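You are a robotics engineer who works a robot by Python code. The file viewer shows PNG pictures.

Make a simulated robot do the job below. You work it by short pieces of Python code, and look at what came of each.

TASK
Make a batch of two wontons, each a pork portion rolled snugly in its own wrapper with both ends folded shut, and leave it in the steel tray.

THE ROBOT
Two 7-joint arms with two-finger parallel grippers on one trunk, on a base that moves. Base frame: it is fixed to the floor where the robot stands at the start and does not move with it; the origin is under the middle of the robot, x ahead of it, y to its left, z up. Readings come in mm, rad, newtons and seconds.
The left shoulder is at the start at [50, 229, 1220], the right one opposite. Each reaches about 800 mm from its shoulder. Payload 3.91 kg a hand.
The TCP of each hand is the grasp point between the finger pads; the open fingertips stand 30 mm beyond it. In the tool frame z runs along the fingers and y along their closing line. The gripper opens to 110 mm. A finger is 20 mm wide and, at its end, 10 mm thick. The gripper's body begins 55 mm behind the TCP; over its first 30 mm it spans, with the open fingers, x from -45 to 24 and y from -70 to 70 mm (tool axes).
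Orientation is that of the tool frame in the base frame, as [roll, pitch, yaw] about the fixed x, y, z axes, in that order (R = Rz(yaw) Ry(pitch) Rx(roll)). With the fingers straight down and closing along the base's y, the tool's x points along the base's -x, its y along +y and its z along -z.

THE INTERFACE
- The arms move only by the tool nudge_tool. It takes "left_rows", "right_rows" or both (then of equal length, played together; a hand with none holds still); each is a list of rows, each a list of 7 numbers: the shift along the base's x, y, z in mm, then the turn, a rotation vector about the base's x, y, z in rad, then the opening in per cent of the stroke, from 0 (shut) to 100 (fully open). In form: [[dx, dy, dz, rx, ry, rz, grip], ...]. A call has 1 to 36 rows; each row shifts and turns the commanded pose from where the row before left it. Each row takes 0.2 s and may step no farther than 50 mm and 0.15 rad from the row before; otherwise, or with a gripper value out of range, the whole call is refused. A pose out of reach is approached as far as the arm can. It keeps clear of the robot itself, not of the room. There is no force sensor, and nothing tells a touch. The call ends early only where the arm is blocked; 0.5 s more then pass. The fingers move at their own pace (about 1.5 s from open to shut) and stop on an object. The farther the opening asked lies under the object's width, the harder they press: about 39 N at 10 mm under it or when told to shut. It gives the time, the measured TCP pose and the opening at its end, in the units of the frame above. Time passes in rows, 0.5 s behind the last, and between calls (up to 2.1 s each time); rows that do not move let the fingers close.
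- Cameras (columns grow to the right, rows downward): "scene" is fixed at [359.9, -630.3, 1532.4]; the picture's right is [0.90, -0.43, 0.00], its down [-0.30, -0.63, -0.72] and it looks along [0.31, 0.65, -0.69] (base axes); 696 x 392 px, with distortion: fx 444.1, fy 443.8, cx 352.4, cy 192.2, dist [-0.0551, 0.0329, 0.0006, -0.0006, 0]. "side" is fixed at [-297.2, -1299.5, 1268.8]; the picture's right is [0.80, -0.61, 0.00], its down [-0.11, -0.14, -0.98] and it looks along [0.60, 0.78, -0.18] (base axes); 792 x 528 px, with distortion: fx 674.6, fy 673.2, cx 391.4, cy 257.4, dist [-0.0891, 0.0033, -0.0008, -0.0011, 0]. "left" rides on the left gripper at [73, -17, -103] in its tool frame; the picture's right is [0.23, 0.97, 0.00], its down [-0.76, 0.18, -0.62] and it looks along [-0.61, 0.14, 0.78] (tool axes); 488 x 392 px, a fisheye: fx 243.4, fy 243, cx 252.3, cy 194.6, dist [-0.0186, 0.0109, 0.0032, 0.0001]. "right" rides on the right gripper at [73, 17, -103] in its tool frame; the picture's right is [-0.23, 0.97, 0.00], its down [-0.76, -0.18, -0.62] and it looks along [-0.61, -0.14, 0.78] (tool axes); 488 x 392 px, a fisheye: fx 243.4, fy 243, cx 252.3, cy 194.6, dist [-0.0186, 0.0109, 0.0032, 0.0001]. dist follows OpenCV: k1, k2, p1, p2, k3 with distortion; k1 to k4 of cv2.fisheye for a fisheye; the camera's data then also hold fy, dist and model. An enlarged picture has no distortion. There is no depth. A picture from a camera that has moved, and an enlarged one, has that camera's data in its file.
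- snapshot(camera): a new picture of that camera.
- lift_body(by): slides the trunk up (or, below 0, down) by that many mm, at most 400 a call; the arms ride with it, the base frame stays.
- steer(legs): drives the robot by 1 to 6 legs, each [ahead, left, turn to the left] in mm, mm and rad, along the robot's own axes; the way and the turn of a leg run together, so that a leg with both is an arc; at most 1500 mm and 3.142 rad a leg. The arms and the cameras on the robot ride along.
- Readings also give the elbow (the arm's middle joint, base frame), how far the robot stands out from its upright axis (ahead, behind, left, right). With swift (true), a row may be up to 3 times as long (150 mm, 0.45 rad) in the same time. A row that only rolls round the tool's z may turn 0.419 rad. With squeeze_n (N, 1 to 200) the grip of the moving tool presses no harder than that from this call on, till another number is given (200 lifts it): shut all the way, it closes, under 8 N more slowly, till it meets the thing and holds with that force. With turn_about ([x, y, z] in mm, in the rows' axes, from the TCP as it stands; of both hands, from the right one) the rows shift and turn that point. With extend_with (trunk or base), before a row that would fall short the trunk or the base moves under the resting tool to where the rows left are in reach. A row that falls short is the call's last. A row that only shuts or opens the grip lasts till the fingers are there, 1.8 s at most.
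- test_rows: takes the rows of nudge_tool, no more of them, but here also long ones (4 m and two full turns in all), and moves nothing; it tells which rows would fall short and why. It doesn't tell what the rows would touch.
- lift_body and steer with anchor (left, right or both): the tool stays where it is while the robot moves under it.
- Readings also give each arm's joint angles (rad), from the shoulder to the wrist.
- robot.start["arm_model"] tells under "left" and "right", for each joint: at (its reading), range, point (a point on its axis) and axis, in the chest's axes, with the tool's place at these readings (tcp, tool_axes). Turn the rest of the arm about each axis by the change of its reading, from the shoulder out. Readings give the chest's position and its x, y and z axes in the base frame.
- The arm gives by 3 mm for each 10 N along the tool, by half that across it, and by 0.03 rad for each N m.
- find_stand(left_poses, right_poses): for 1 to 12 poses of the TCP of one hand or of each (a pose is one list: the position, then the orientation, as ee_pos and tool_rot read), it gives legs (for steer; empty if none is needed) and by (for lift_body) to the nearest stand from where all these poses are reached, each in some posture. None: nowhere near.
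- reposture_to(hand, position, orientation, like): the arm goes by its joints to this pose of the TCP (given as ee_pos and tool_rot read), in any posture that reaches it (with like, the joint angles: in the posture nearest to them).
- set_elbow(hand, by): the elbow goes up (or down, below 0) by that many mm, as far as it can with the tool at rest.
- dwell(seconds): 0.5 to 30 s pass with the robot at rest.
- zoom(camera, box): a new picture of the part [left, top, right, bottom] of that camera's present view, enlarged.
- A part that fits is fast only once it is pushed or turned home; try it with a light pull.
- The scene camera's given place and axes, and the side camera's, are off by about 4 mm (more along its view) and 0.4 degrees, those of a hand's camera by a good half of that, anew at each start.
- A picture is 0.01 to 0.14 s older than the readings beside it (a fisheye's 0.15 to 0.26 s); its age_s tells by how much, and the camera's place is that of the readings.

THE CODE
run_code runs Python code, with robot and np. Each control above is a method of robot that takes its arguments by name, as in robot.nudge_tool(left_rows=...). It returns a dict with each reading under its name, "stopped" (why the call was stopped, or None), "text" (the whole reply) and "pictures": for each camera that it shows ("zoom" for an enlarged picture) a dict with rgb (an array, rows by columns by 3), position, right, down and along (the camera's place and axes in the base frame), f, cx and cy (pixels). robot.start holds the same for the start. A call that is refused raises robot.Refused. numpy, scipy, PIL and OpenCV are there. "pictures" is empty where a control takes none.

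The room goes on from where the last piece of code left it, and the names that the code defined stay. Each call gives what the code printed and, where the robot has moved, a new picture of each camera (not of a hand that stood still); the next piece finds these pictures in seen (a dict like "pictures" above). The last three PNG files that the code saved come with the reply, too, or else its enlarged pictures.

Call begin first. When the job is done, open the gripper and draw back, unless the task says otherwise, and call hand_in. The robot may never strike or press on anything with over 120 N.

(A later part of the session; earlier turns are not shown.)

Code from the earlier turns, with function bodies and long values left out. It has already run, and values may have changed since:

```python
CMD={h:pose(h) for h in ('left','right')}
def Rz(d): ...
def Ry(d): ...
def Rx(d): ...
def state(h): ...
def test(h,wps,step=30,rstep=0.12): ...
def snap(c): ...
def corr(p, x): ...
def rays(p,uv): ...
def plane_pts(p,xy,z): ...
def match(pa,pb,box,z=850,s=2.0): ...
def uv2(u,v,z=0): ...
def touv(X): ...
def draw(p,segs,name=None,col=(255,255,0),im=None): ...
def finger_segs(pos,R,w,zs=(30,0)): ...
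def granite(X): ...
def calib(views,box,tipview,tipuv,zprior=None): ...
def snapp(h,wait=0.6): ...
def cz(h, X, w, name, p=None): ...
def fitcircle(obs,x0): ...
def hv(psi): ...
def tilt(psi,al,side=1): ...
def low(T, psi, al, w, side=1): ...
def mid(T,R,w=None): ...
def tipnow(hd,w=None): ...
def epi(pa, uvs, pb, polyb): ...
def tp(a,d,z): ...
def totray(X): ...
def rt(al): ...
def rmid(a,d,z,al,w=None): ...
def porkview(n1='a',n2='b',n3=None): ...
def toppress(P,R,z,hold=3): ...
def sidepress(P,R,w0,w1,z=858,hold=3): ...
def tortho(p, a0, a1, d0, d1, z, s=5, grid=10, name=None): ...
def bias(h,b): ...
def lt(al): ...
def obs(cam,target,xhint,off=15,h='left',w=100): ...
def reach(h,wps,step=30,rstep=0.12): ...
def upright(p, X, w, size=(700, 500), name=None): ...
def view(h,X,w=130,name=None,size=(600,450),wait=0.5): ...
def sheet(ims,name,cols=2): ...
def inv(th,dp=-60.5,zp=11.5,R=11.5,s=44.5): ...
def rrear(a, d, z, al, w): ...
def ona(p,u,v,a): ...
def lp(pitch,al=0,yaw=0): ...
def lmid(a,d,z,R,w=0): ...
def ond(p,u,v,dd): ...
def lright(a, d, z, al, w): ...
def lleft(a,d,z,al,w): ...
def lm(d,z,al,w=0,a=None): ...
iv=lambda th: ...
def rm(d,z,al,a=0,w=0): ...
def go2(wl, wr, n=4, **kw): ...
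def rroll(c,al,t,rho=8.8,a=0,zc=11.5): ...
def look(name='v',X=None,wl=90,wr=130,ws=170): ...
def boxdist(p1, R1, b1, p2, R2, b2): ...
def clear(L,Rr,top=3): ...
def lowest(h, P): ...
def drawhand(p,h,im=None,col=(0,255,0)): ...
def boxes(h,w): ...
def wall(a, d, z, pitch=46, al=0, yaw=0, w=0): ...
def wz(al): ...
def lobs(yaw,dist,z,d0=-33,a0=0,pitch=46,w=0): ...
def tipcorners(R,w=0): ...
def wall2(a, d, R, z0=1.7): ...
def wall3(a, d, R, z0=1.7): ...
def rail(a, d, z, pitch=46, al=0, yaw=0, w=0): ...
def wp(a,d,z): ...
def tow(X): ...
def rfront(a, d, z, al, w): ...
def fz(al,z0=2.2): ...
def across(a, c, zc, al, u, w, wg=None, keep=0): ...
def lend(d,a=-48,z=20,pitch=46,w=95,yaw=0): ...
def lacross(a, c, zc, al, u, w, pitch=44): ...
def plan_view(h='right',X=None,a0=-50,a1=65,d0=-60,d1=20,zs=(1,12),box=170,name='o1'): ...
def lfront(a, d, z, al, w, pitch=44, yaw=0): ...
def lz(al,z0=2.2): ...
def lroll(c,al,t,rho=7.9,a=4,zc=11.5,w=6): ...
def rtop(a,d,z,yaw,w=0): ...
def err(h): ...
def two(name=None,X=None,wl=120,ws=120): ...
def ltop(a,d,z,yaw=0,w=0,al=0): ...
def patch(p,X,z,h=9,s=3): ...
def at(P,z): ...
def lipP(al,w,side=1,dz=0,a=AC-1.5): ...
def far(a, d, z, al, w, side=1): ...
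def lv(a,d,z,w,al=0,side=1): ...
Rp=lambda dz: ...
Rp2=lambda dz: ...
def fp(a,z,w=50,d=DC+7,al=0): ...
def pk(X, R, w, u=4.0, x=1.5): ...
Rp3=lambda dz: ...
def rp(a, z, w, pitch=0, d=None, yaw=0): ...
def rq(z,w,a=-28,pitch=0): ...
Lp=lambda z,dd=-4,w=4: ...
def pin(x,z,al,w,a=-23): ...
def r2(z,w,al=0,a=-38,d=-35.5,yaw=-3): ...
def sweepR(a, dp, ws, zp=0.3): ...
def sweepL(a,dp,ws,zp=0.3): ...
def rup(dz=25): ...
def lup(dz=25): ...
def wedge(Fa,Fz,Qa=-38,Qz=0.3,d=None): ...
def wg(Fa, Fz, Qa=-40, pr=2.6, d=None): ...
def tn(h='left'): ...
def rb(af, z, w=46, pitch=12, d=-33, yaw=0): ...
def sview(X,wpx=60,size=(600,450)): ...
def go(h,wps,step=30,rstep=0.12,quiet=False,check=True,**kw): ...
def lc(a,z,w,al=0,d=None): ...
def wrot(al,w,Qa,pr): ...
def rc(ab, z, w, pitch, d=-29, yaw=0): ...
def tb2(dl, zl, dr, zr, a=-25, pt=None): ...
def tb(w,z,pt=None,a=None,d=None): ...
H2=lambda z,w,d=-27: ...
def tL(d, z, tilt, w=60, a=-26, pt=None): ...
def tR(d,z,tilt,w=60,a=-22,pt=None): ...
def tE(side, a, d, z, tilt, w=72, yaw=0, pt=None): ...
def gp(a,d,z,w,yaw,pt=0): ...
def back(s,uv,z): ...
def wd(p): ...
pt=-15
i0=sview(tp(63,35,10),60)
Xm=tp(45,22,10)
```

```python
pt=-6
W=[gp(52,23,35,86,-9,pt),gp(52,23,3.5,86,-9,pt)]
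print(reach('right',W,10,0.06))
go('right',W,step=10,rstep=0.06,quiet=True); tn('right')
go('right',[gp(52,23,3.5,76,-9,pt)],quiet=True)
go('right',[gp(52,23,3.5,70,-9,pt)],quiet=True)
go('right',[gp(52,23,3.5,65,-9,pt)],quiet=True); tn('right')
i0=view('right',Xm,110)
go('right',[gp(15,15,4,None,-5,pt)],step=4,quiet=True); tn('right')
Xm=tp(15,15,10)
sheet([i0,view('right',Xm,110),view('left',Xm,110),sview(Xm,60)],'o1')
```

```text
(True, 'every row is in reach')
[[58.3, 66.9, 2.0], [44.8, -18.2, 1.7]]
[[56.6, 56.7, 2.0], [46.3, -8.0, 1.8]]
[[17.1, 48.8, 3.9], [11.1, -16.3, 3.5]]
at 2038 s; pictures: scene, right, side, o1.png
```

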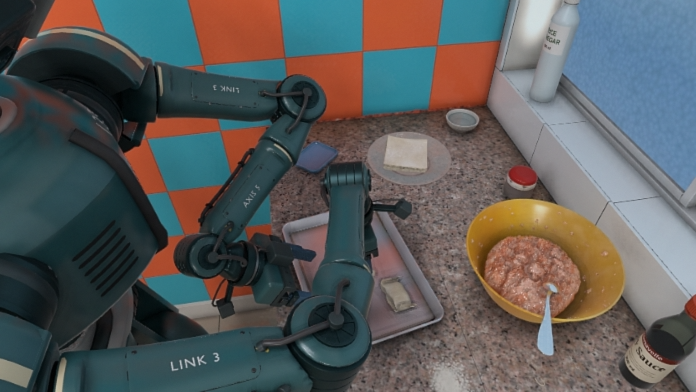

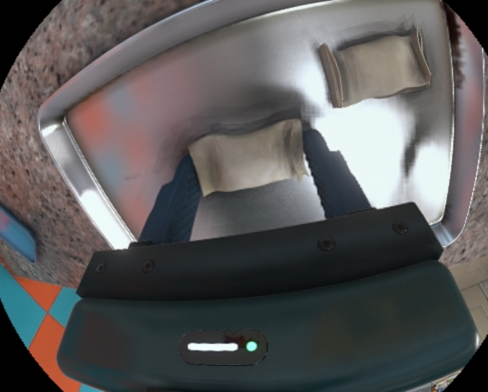

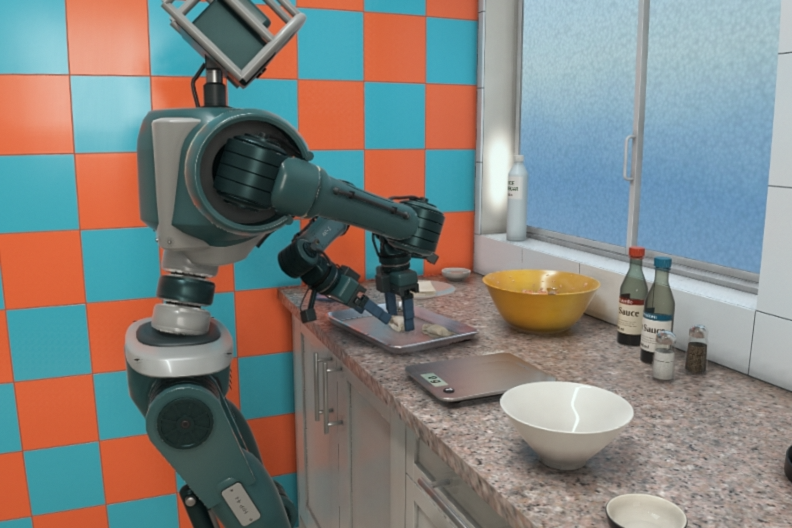

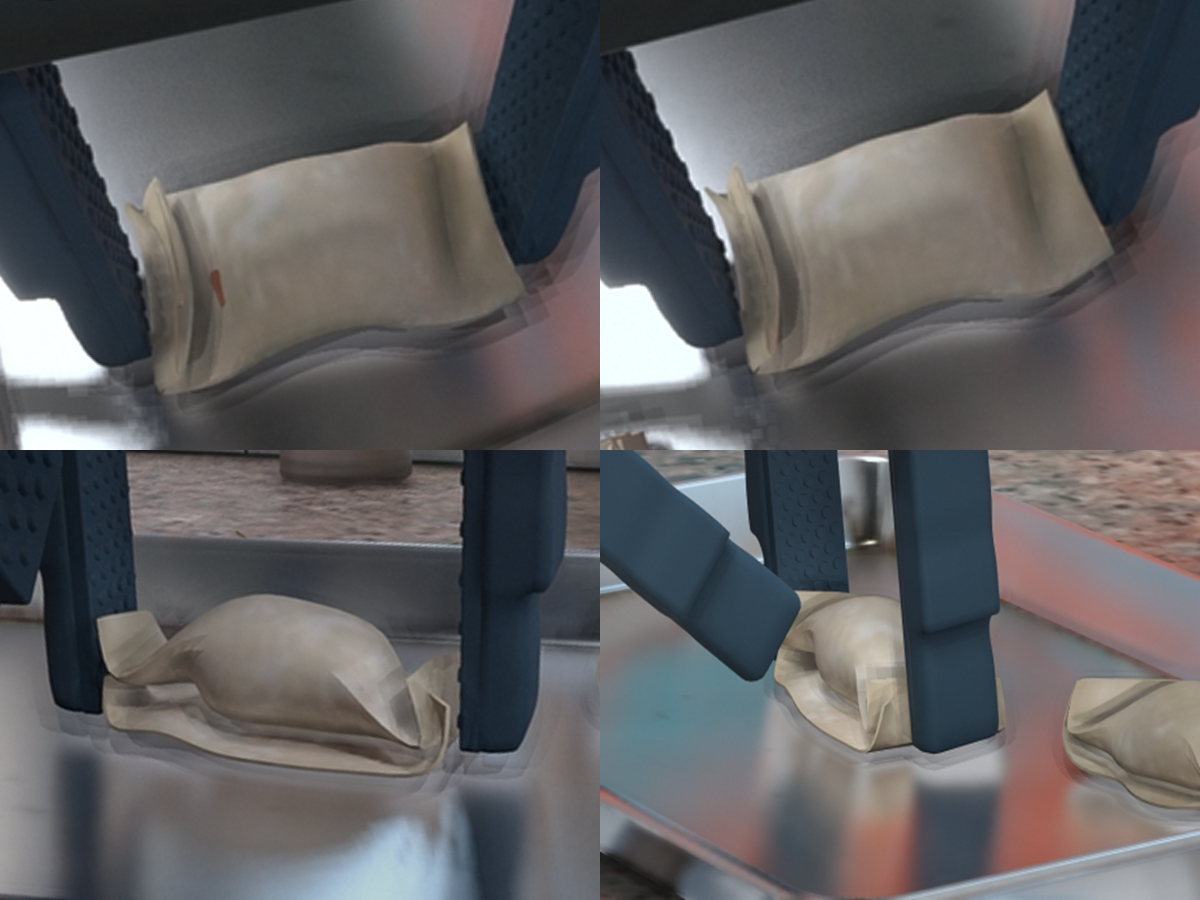

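```python
print(clear((CMD['left'][0],CMD['left'][1],90),gp(-22,-26,4,88,3,pt),2))
go('right',[gp(-22,-26,4.3,None,3,pt)],step=4,quiet=True); tn('right')
go('right',[gp(-22,-26,4.3,78,3,pt)],quiet=True)
go('right',[gp(-22,-26,4.3,90,3,pt),gp(-22,-26,42,100,0,3)],step=8,rstep=0.06,quiet=True)
go('left',[rail(-70,-26,36,52,0,0,90)],step=15,quiet=True)
XW1=tp(-22,-26,10)
z=plan_view('right',a0=-55,a1=15,d0=-75,d1=25,zs=(4,14),box=190,name='o2')
sheet([view('left',XW1,110),sview(XW1,60)],'o1')
```

```text
[(21.2, 'fB', 'box'), (22.7, 'tipB', 'box')]
[[-24.9, 9.8, 3.1], [-21.8, -55.5, 2.8]]
cam [ 54. -44. 169.]
at 2045 s; pictures: scene, right, left, side, o2.png, o1.png
```

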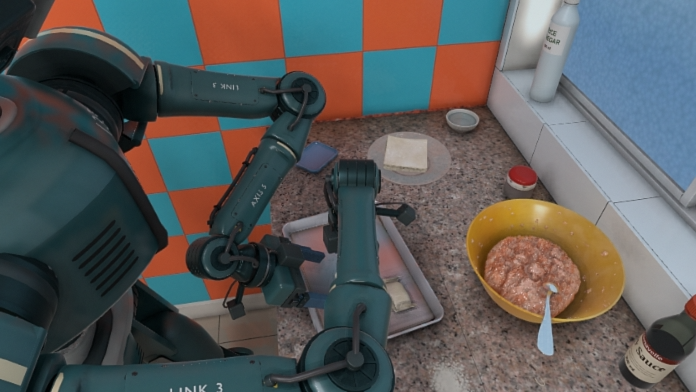

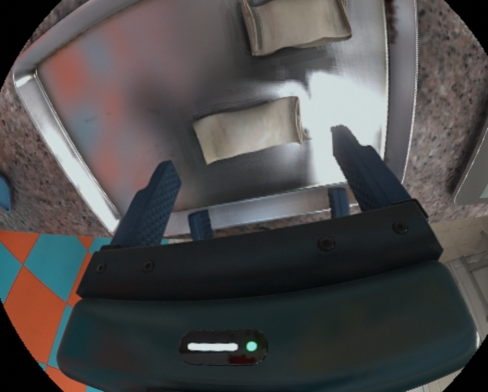

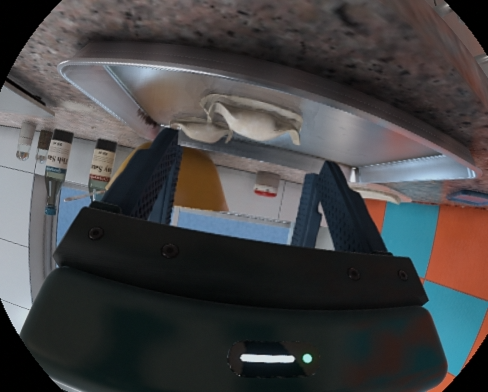

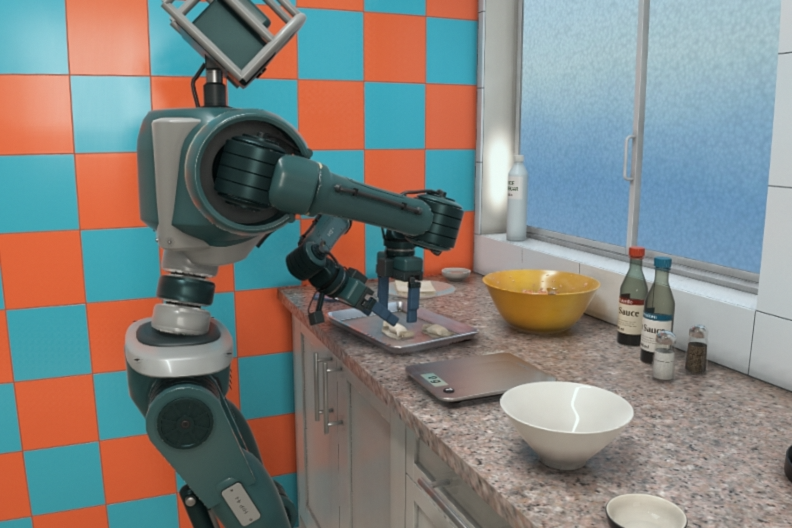

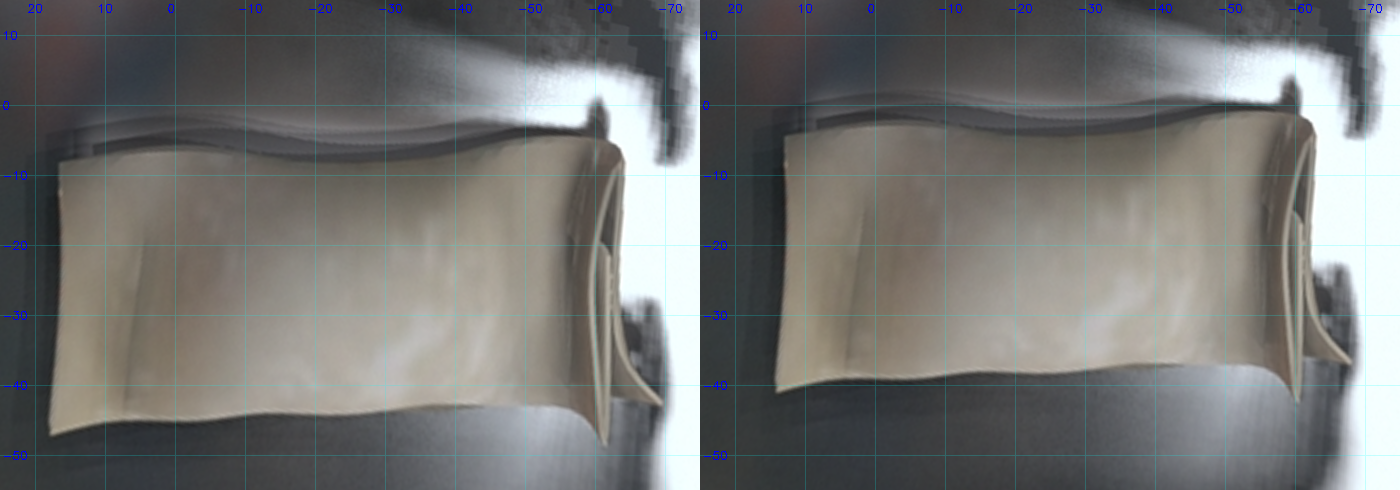

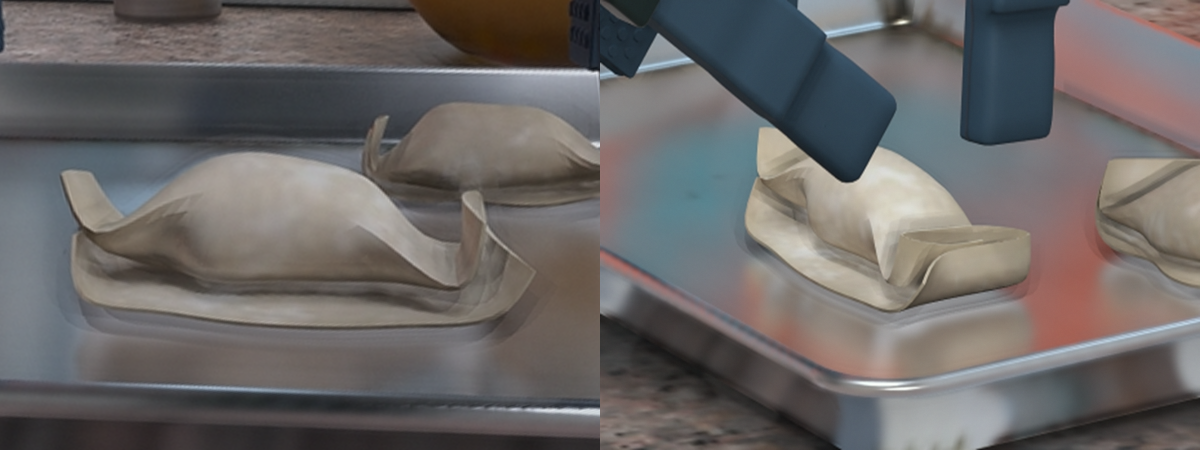

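```python
A2,D2,YW,PT=-23,-24.5,0,7
def H1r(z,w,d=-25.3,a=-29): return rail(a,d,z,54,0,0,w)
go('right',[tb(100,45)],step=10,quiet=True)
print(clear(H1r(28,46),tb(100,45),2), clear(H1r(5,46),tb(72,1),2))
go('left',[rail(-70,-25.3,36,54,0,0,46)],step=15,quiet=True)
go('left',[H1r(26,46)],step=10,quiet=True); tn('left')
i0=view('left',XW1,110)
go('left',[H1r(12,46)],step=3,quiet=True); tn('left')
i1=view('left',XW1,110)
go('left',[H1r(7,46)],step=2,quiet=True); tn('left')
sheet([i0,i1,view('left',XW1,110),view('right',XW1,110)],'o1')
```

```text
[(11.2, 'fA', 'fB'), (11.2, 'fA', 'tipB')] [(2.2, 'tipA', 'fB'), (2.2, 'tipA', 'tipB')]
[[-20.0, -47.6, 34.4], [-19.8, -1.3, 34.1]]
[[-19.2, -47.1, 20.5], [-19.1, -0.8, 20.1]]
[[-18.3, -46.8, 14.9], [-18.2, -0.1, 14.6]]
at 2052 s; pictures: scene, right, left, side, o1.png
```

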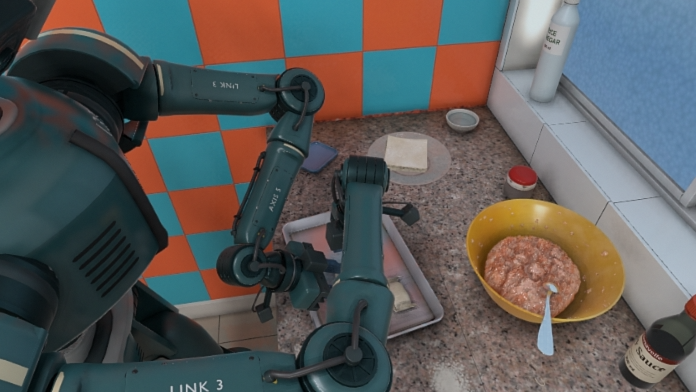

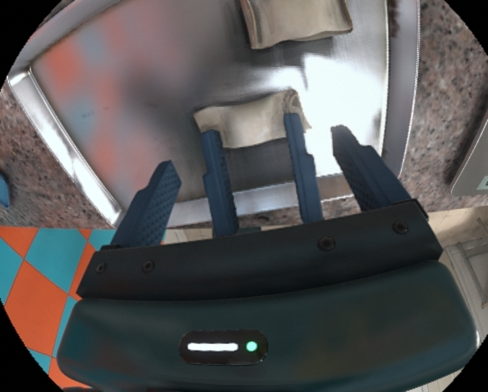

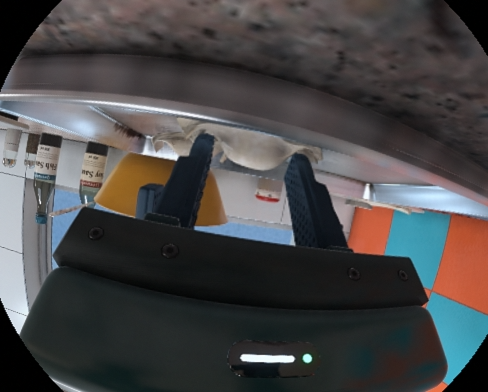

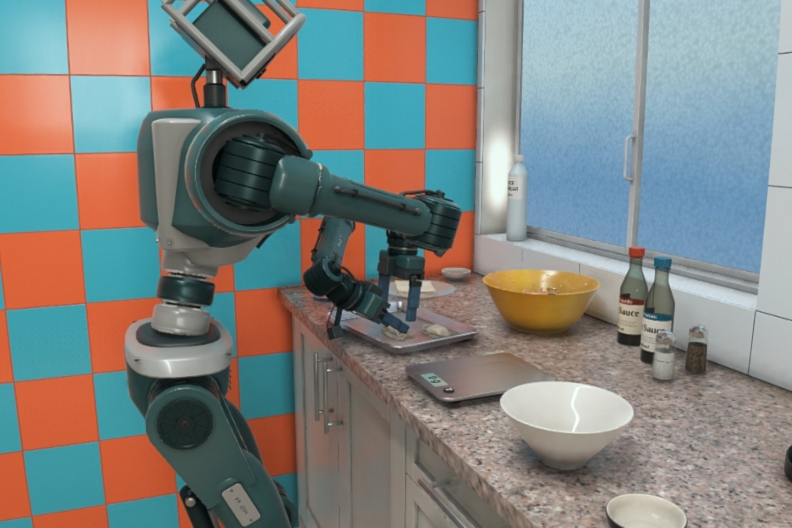

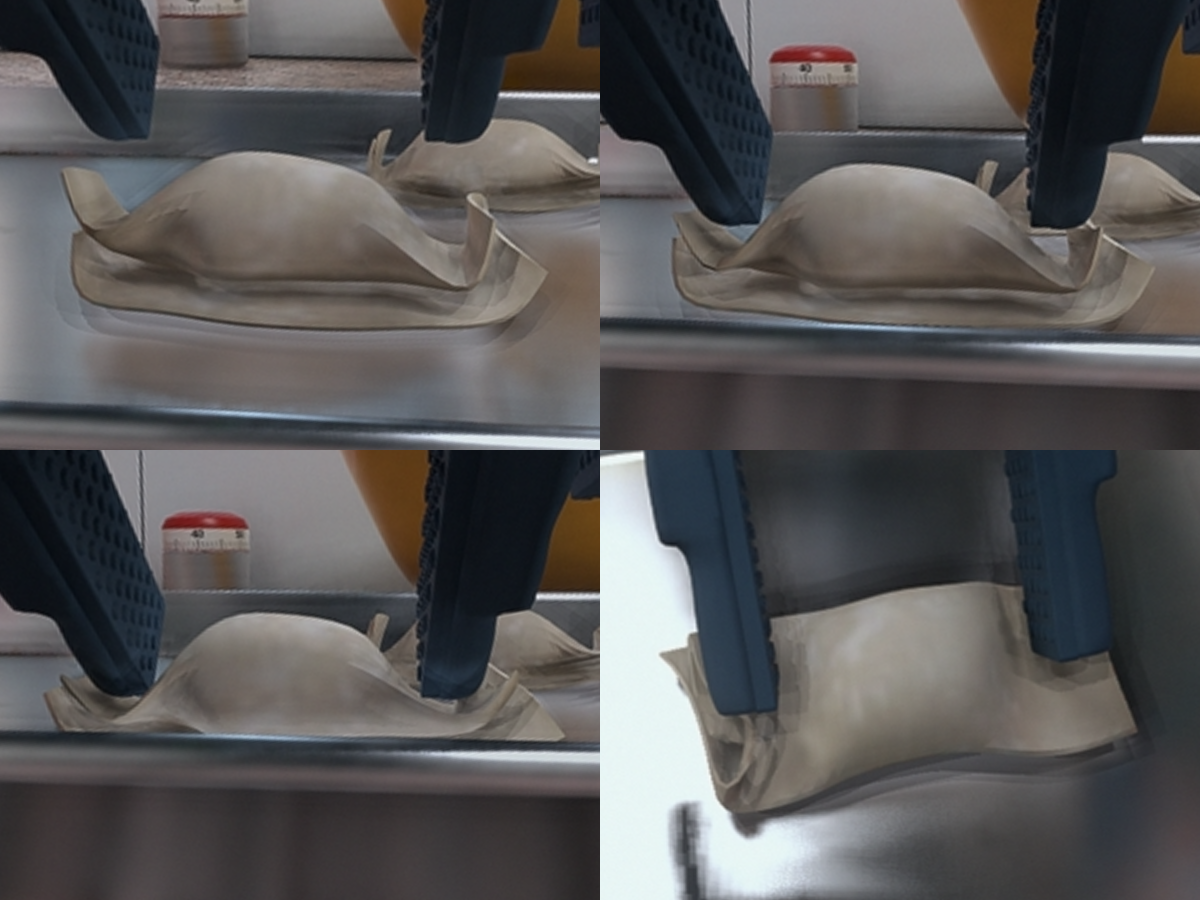

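```python
XR=tp(-20,-56,8)
sheet([view('right',XR,55),sview(XR,35),view('right',tp(-22,8,8),55),view('left',XR,55)],'o1')
```

```text
at 2054 s; pictures: scene, side, o1.png
```

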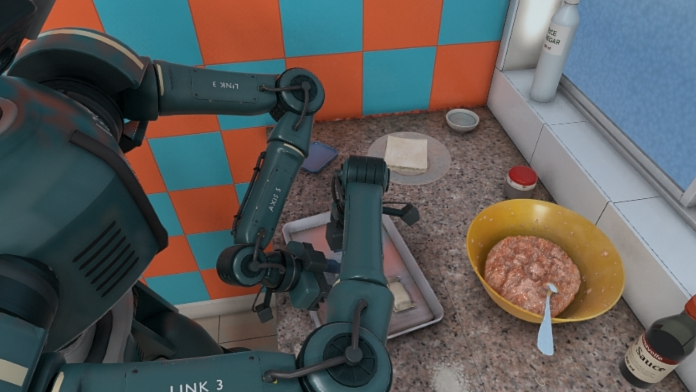

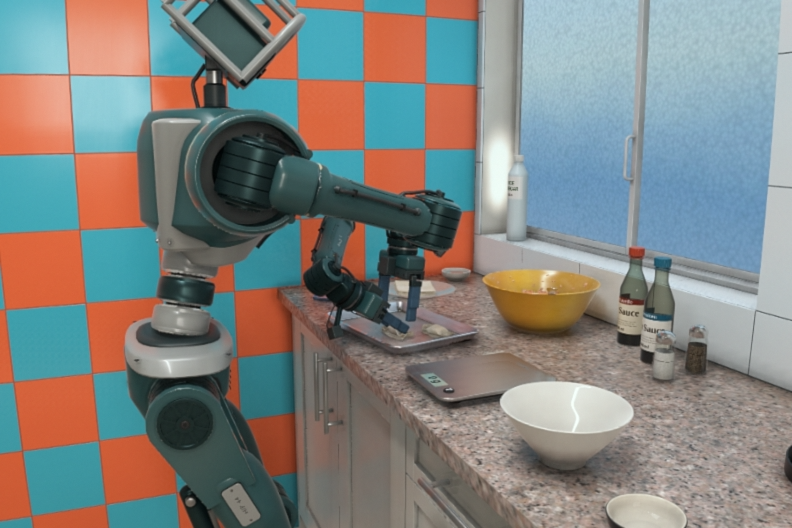

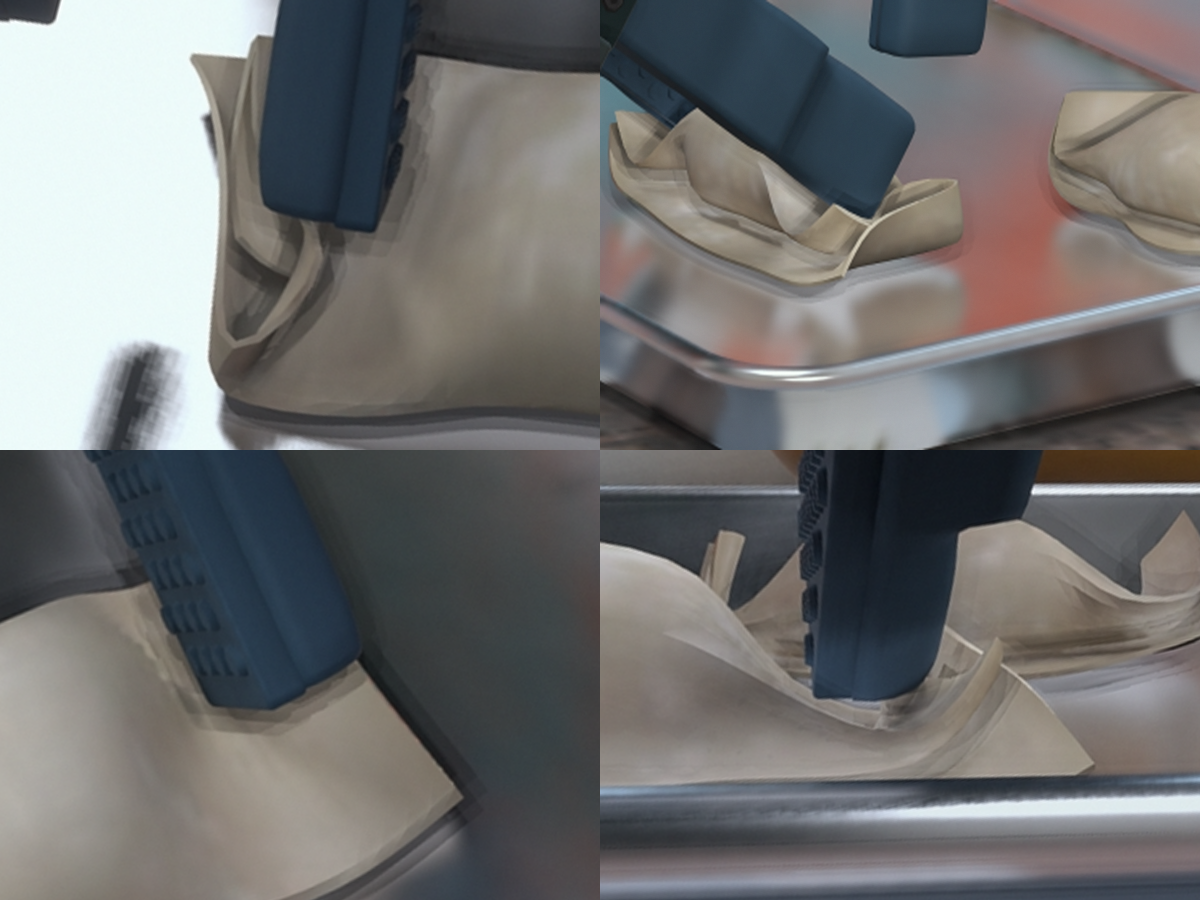

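```python
go('left',[H1r(22,46)],step=3,quiet=True); tn('left')
sheet([view('right',XR,55),sview(XR,35),view('left',XW1,110),view('right',XW1,110)],'o1')
```

```text
[[-18.8, -46.4, 29.3], [-18.7, -0.1, 29.0]]
at 2056 s; pictures: scene, left, side, o1.png
```

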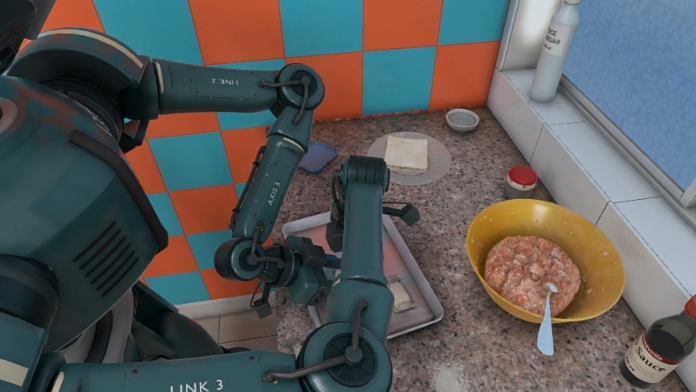

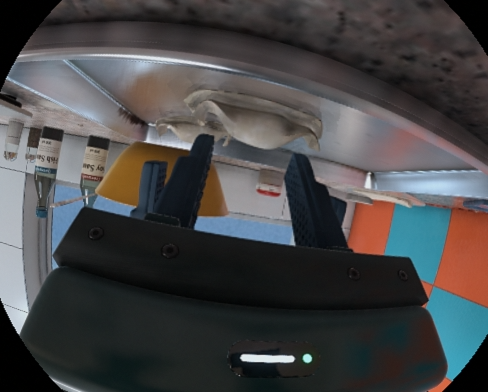

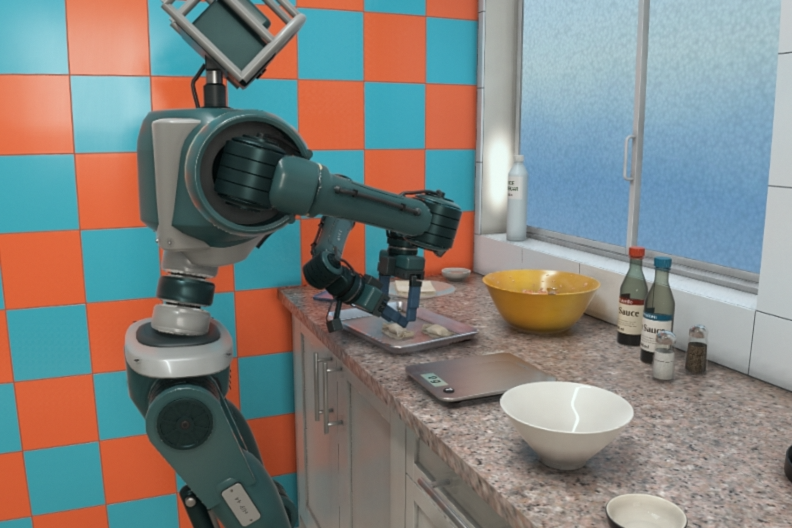

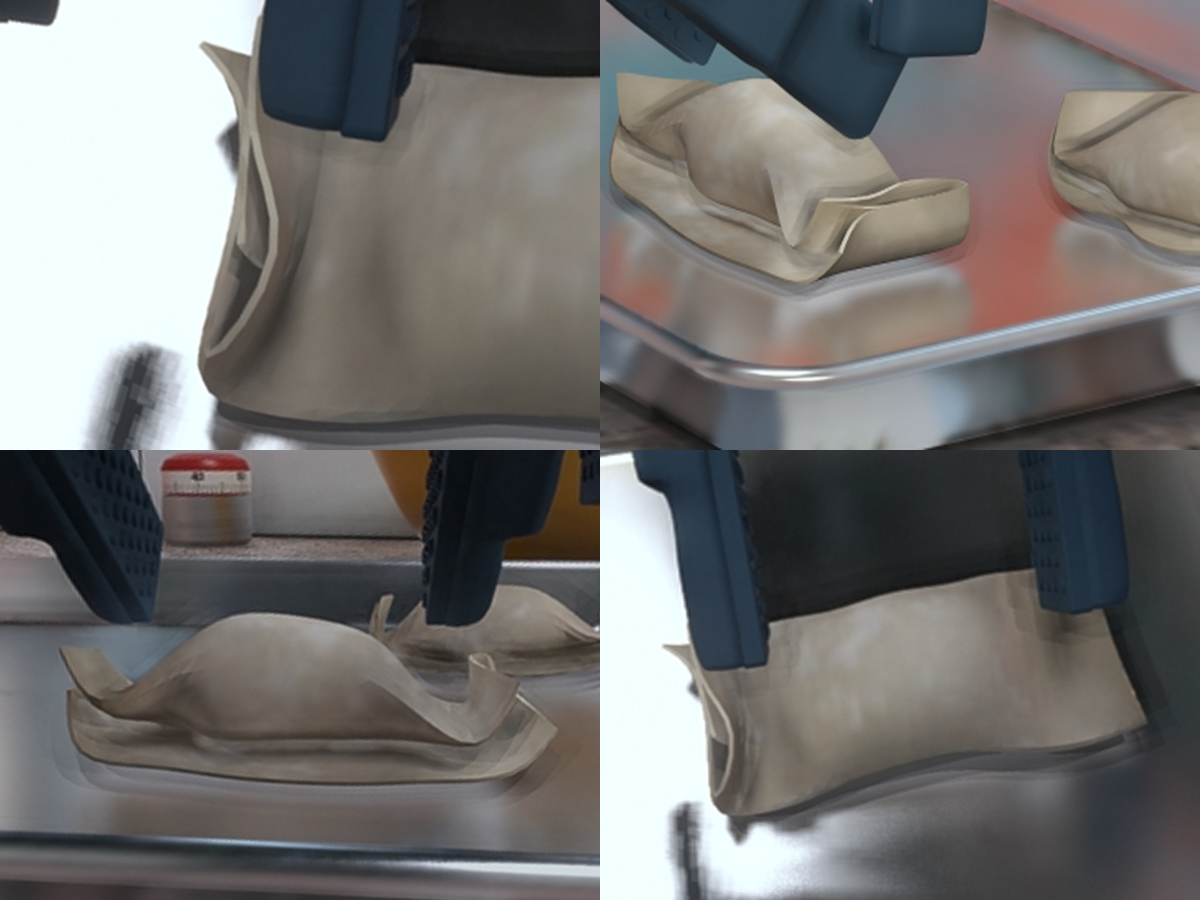

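```python
go('left',[H1r(22,40,d=-26,a=-30)],step=3,quiet=True)
go('left',[H1r(7,40,d=-26,a=-30)],step=3,quiet=True); tn('left')
i0=view('right',XW1,110); i1=view('left',XW1,110)
D2=-24
print(clear(H1r(7,40,d=-26,a=-30),tb(96,3),2),clear(H1r(7,40,d=-26,a=-30),tb(70,3),2))
go('right',[tb(96,25),tb(96,3)],step=8,quiet=True); tn('right')
go('right',[tb(84,3)],quiet=True)
sheet([i0,i1,view('right',XW1,110),view('left',XW1,110)],'o1')
```

```text
[[-18.7, -45.3, 14.9], [-18.6, -5.0, 14.6]]
[(10.3, 'box', 'box'), (12.6, 'fB', 'fA')] [(4.6, 'fA', 'fB'), (4.6, 'fB', 'fA')]
[[-25.8, 25.4, 0.9], [-26.1, -71.1, 0.7]]
at 2062 s; pictures: scene, right, left, side, o1.png
```

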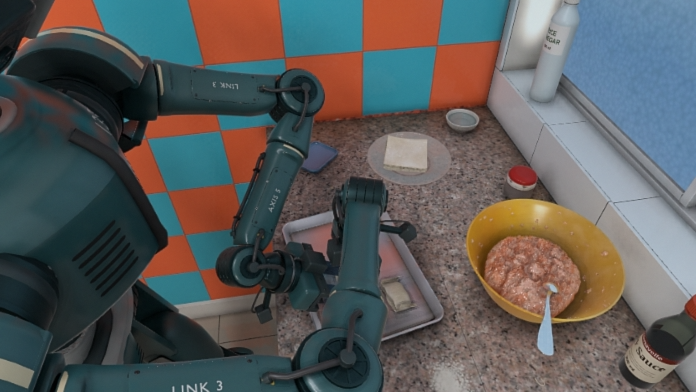

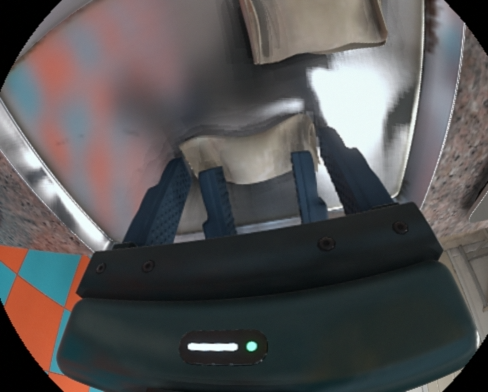

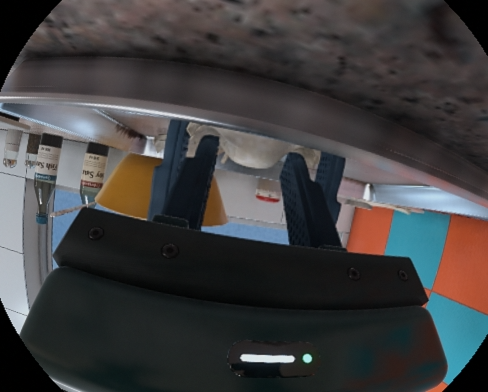

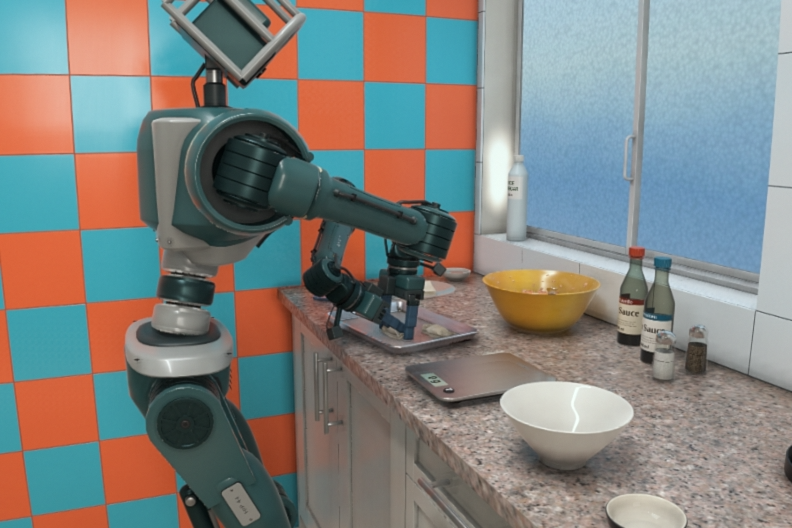

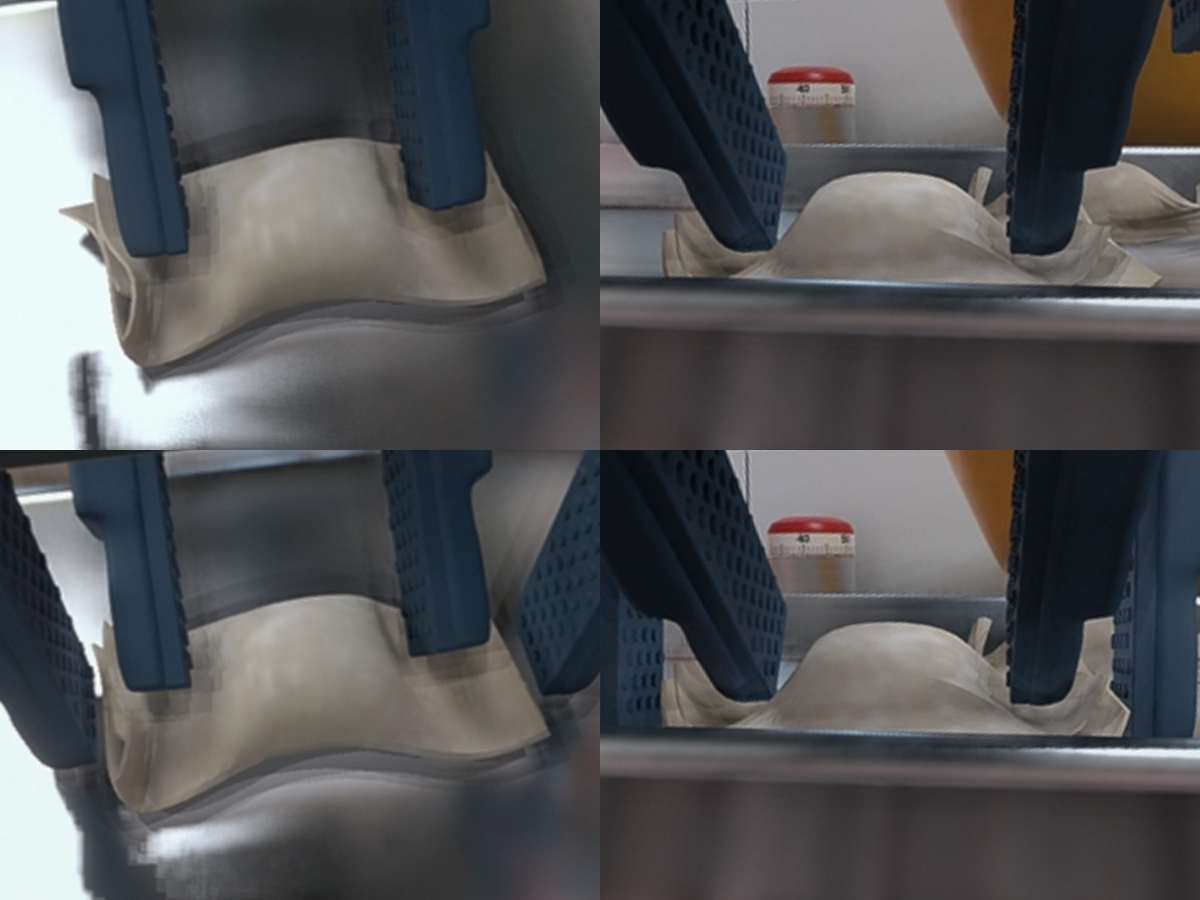

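```python
D2=-25; A2=-21.5
go('right',[tb(84,4)],quiet=True)
go('right',[tb(77,4)],quiet=True); tn('right')
i0=view('right',XW1,110); i1=view('left',XW1,110)
go('right',[tb(70,5)],quiet=True); tn('right')
sheet([i0,i1,view('right',XW1,110),view('left',XW1,110)],'o1')
```

```text
[[-24.6, 15.5, 3.1], [-25.0, -62.0, 2.9]]
[[-23.9, 10.4, 3.4], [-24.4, -57.8, 3.6]]
at 2071 s; pictures: scene, right, side, o1.png
```

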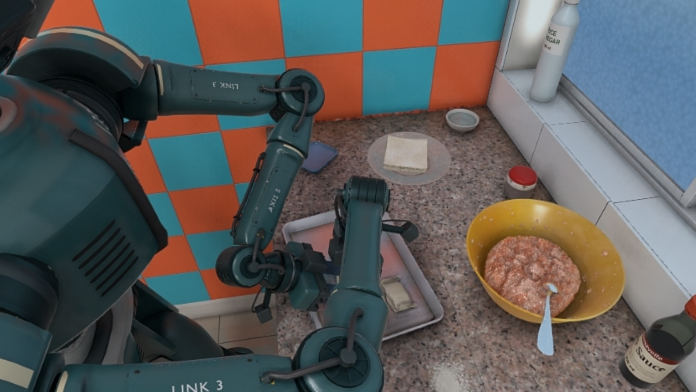

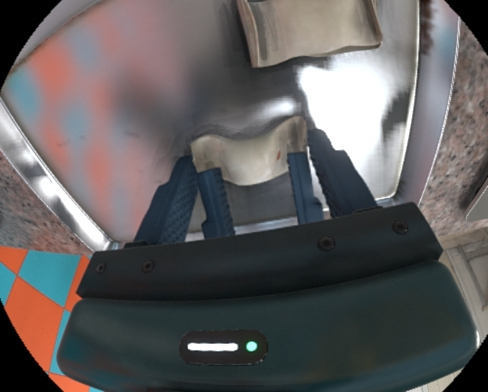

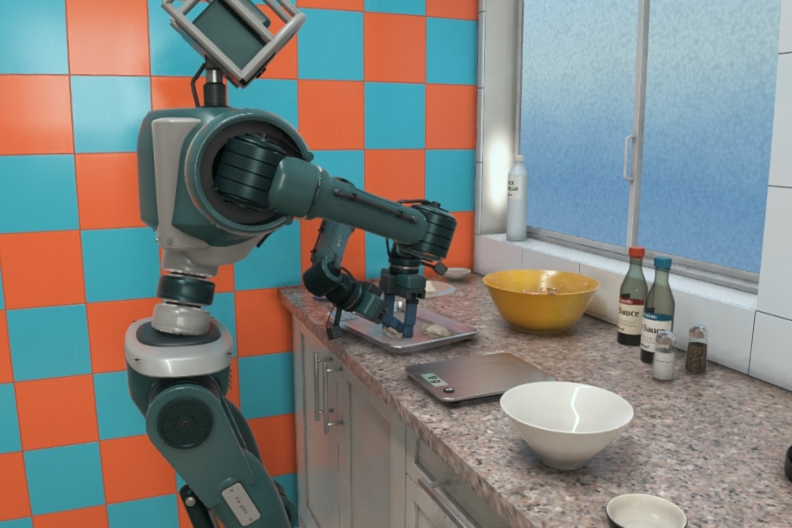

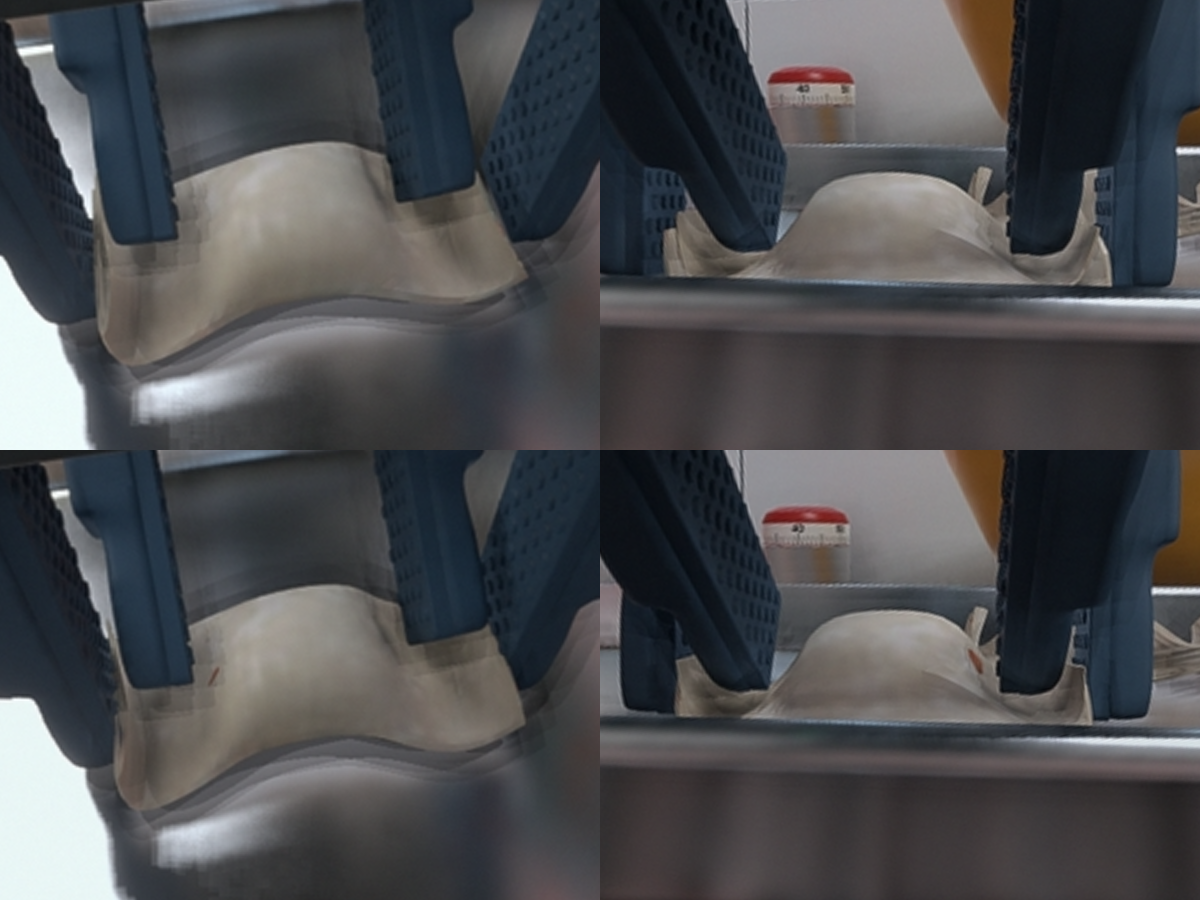

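```python
print(clear(H1r(27,40,d=-25,a=-30),tb(68,5),2))
go('left',[H1r(12,40,d=-25,a=-30),H1r(27,36,d=-25,a=-30)],step=3,quiet=True)
go('left',[H1r(27,2,d=-25,a=-30)],quiet=True); tn('left')
sheet([view('right',XW1,110),view('left',XW1,110)],'o1')
```

```text
[(2.4, 'tipA', 'fB'), (2.4, 'tipA', 'tipB')]
[[-20.5, -23.3, 34.8], [-20.5, -23.3, 34.8]]
at 2075 s; pictures: scene, left, side, o1.png
```

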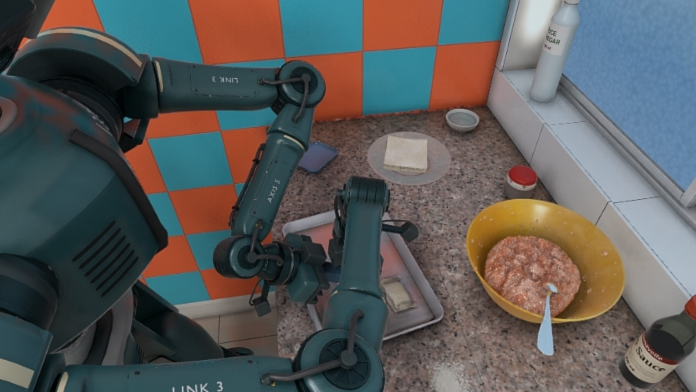

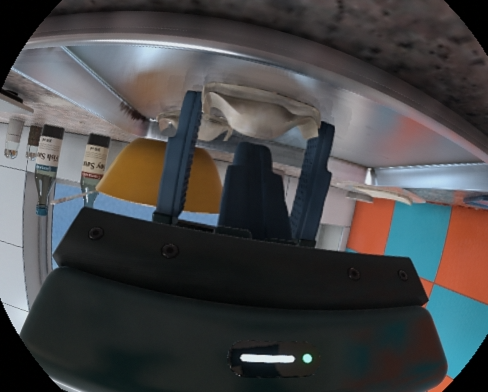

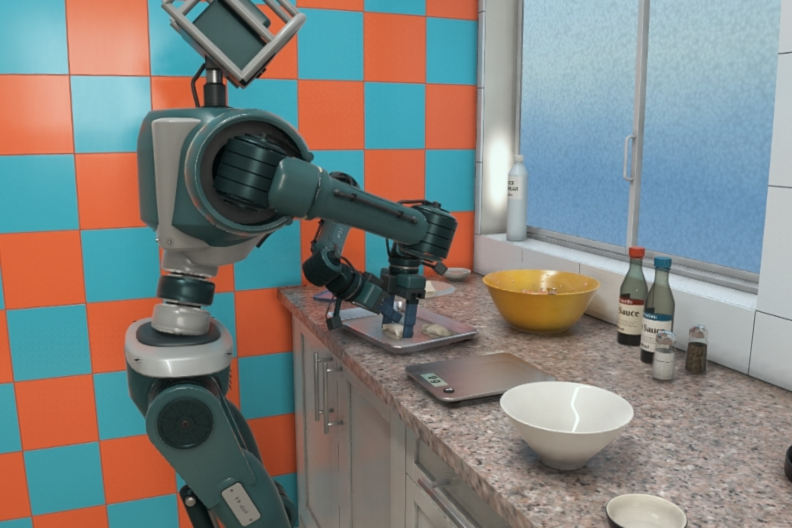

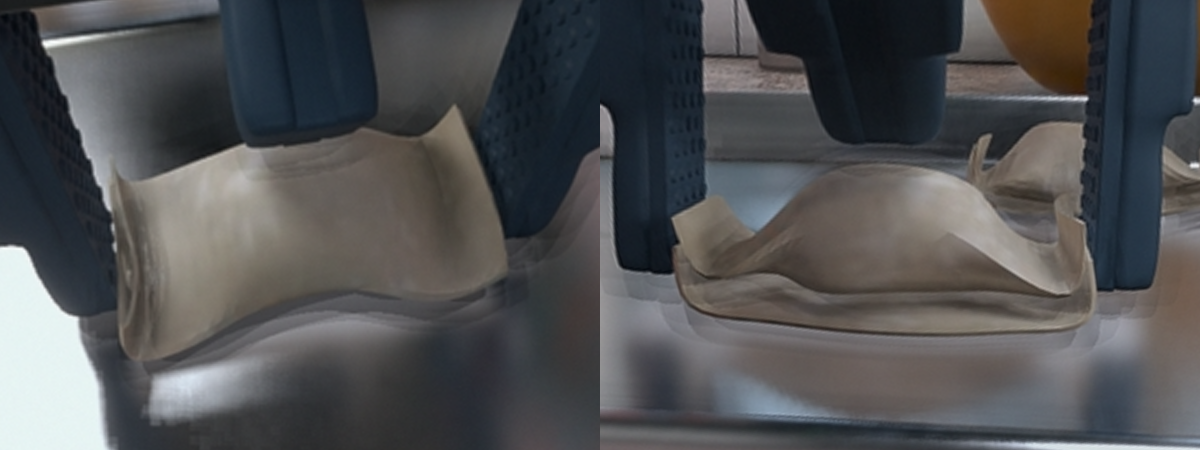

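```python
go('left',[H1r(19,2,d=-25.5,a=-30)],step=2,quiet=True); tn('left')
ims=[view('right',XW1,110),view('left',XW1,110)]
go('right',[tb(64,7.5)],step=1.5,quiet=True); tn('right')
ims+=[view('right',XW1,110),view('left',XW1,110)]
go('right',[tb(58,10)],step=1.5,quiet=True); tn('right')
ims+=[view('right',XW1,110),view('left',XW1,110)]
sheet(ims,'o1')
```

```text
[[-20.0, -23.9, 27.2], [-20.0, -23.9, 27.2]]
[[-25.1, 8.2, 5.1], [-25.3, -56.1, 4.7]]
[[-23.9, 6.6, 8.2], [-24.1, -51.9, 7.9]]
at 2081 s; pictures: scene, right, left, side, o1.png
```

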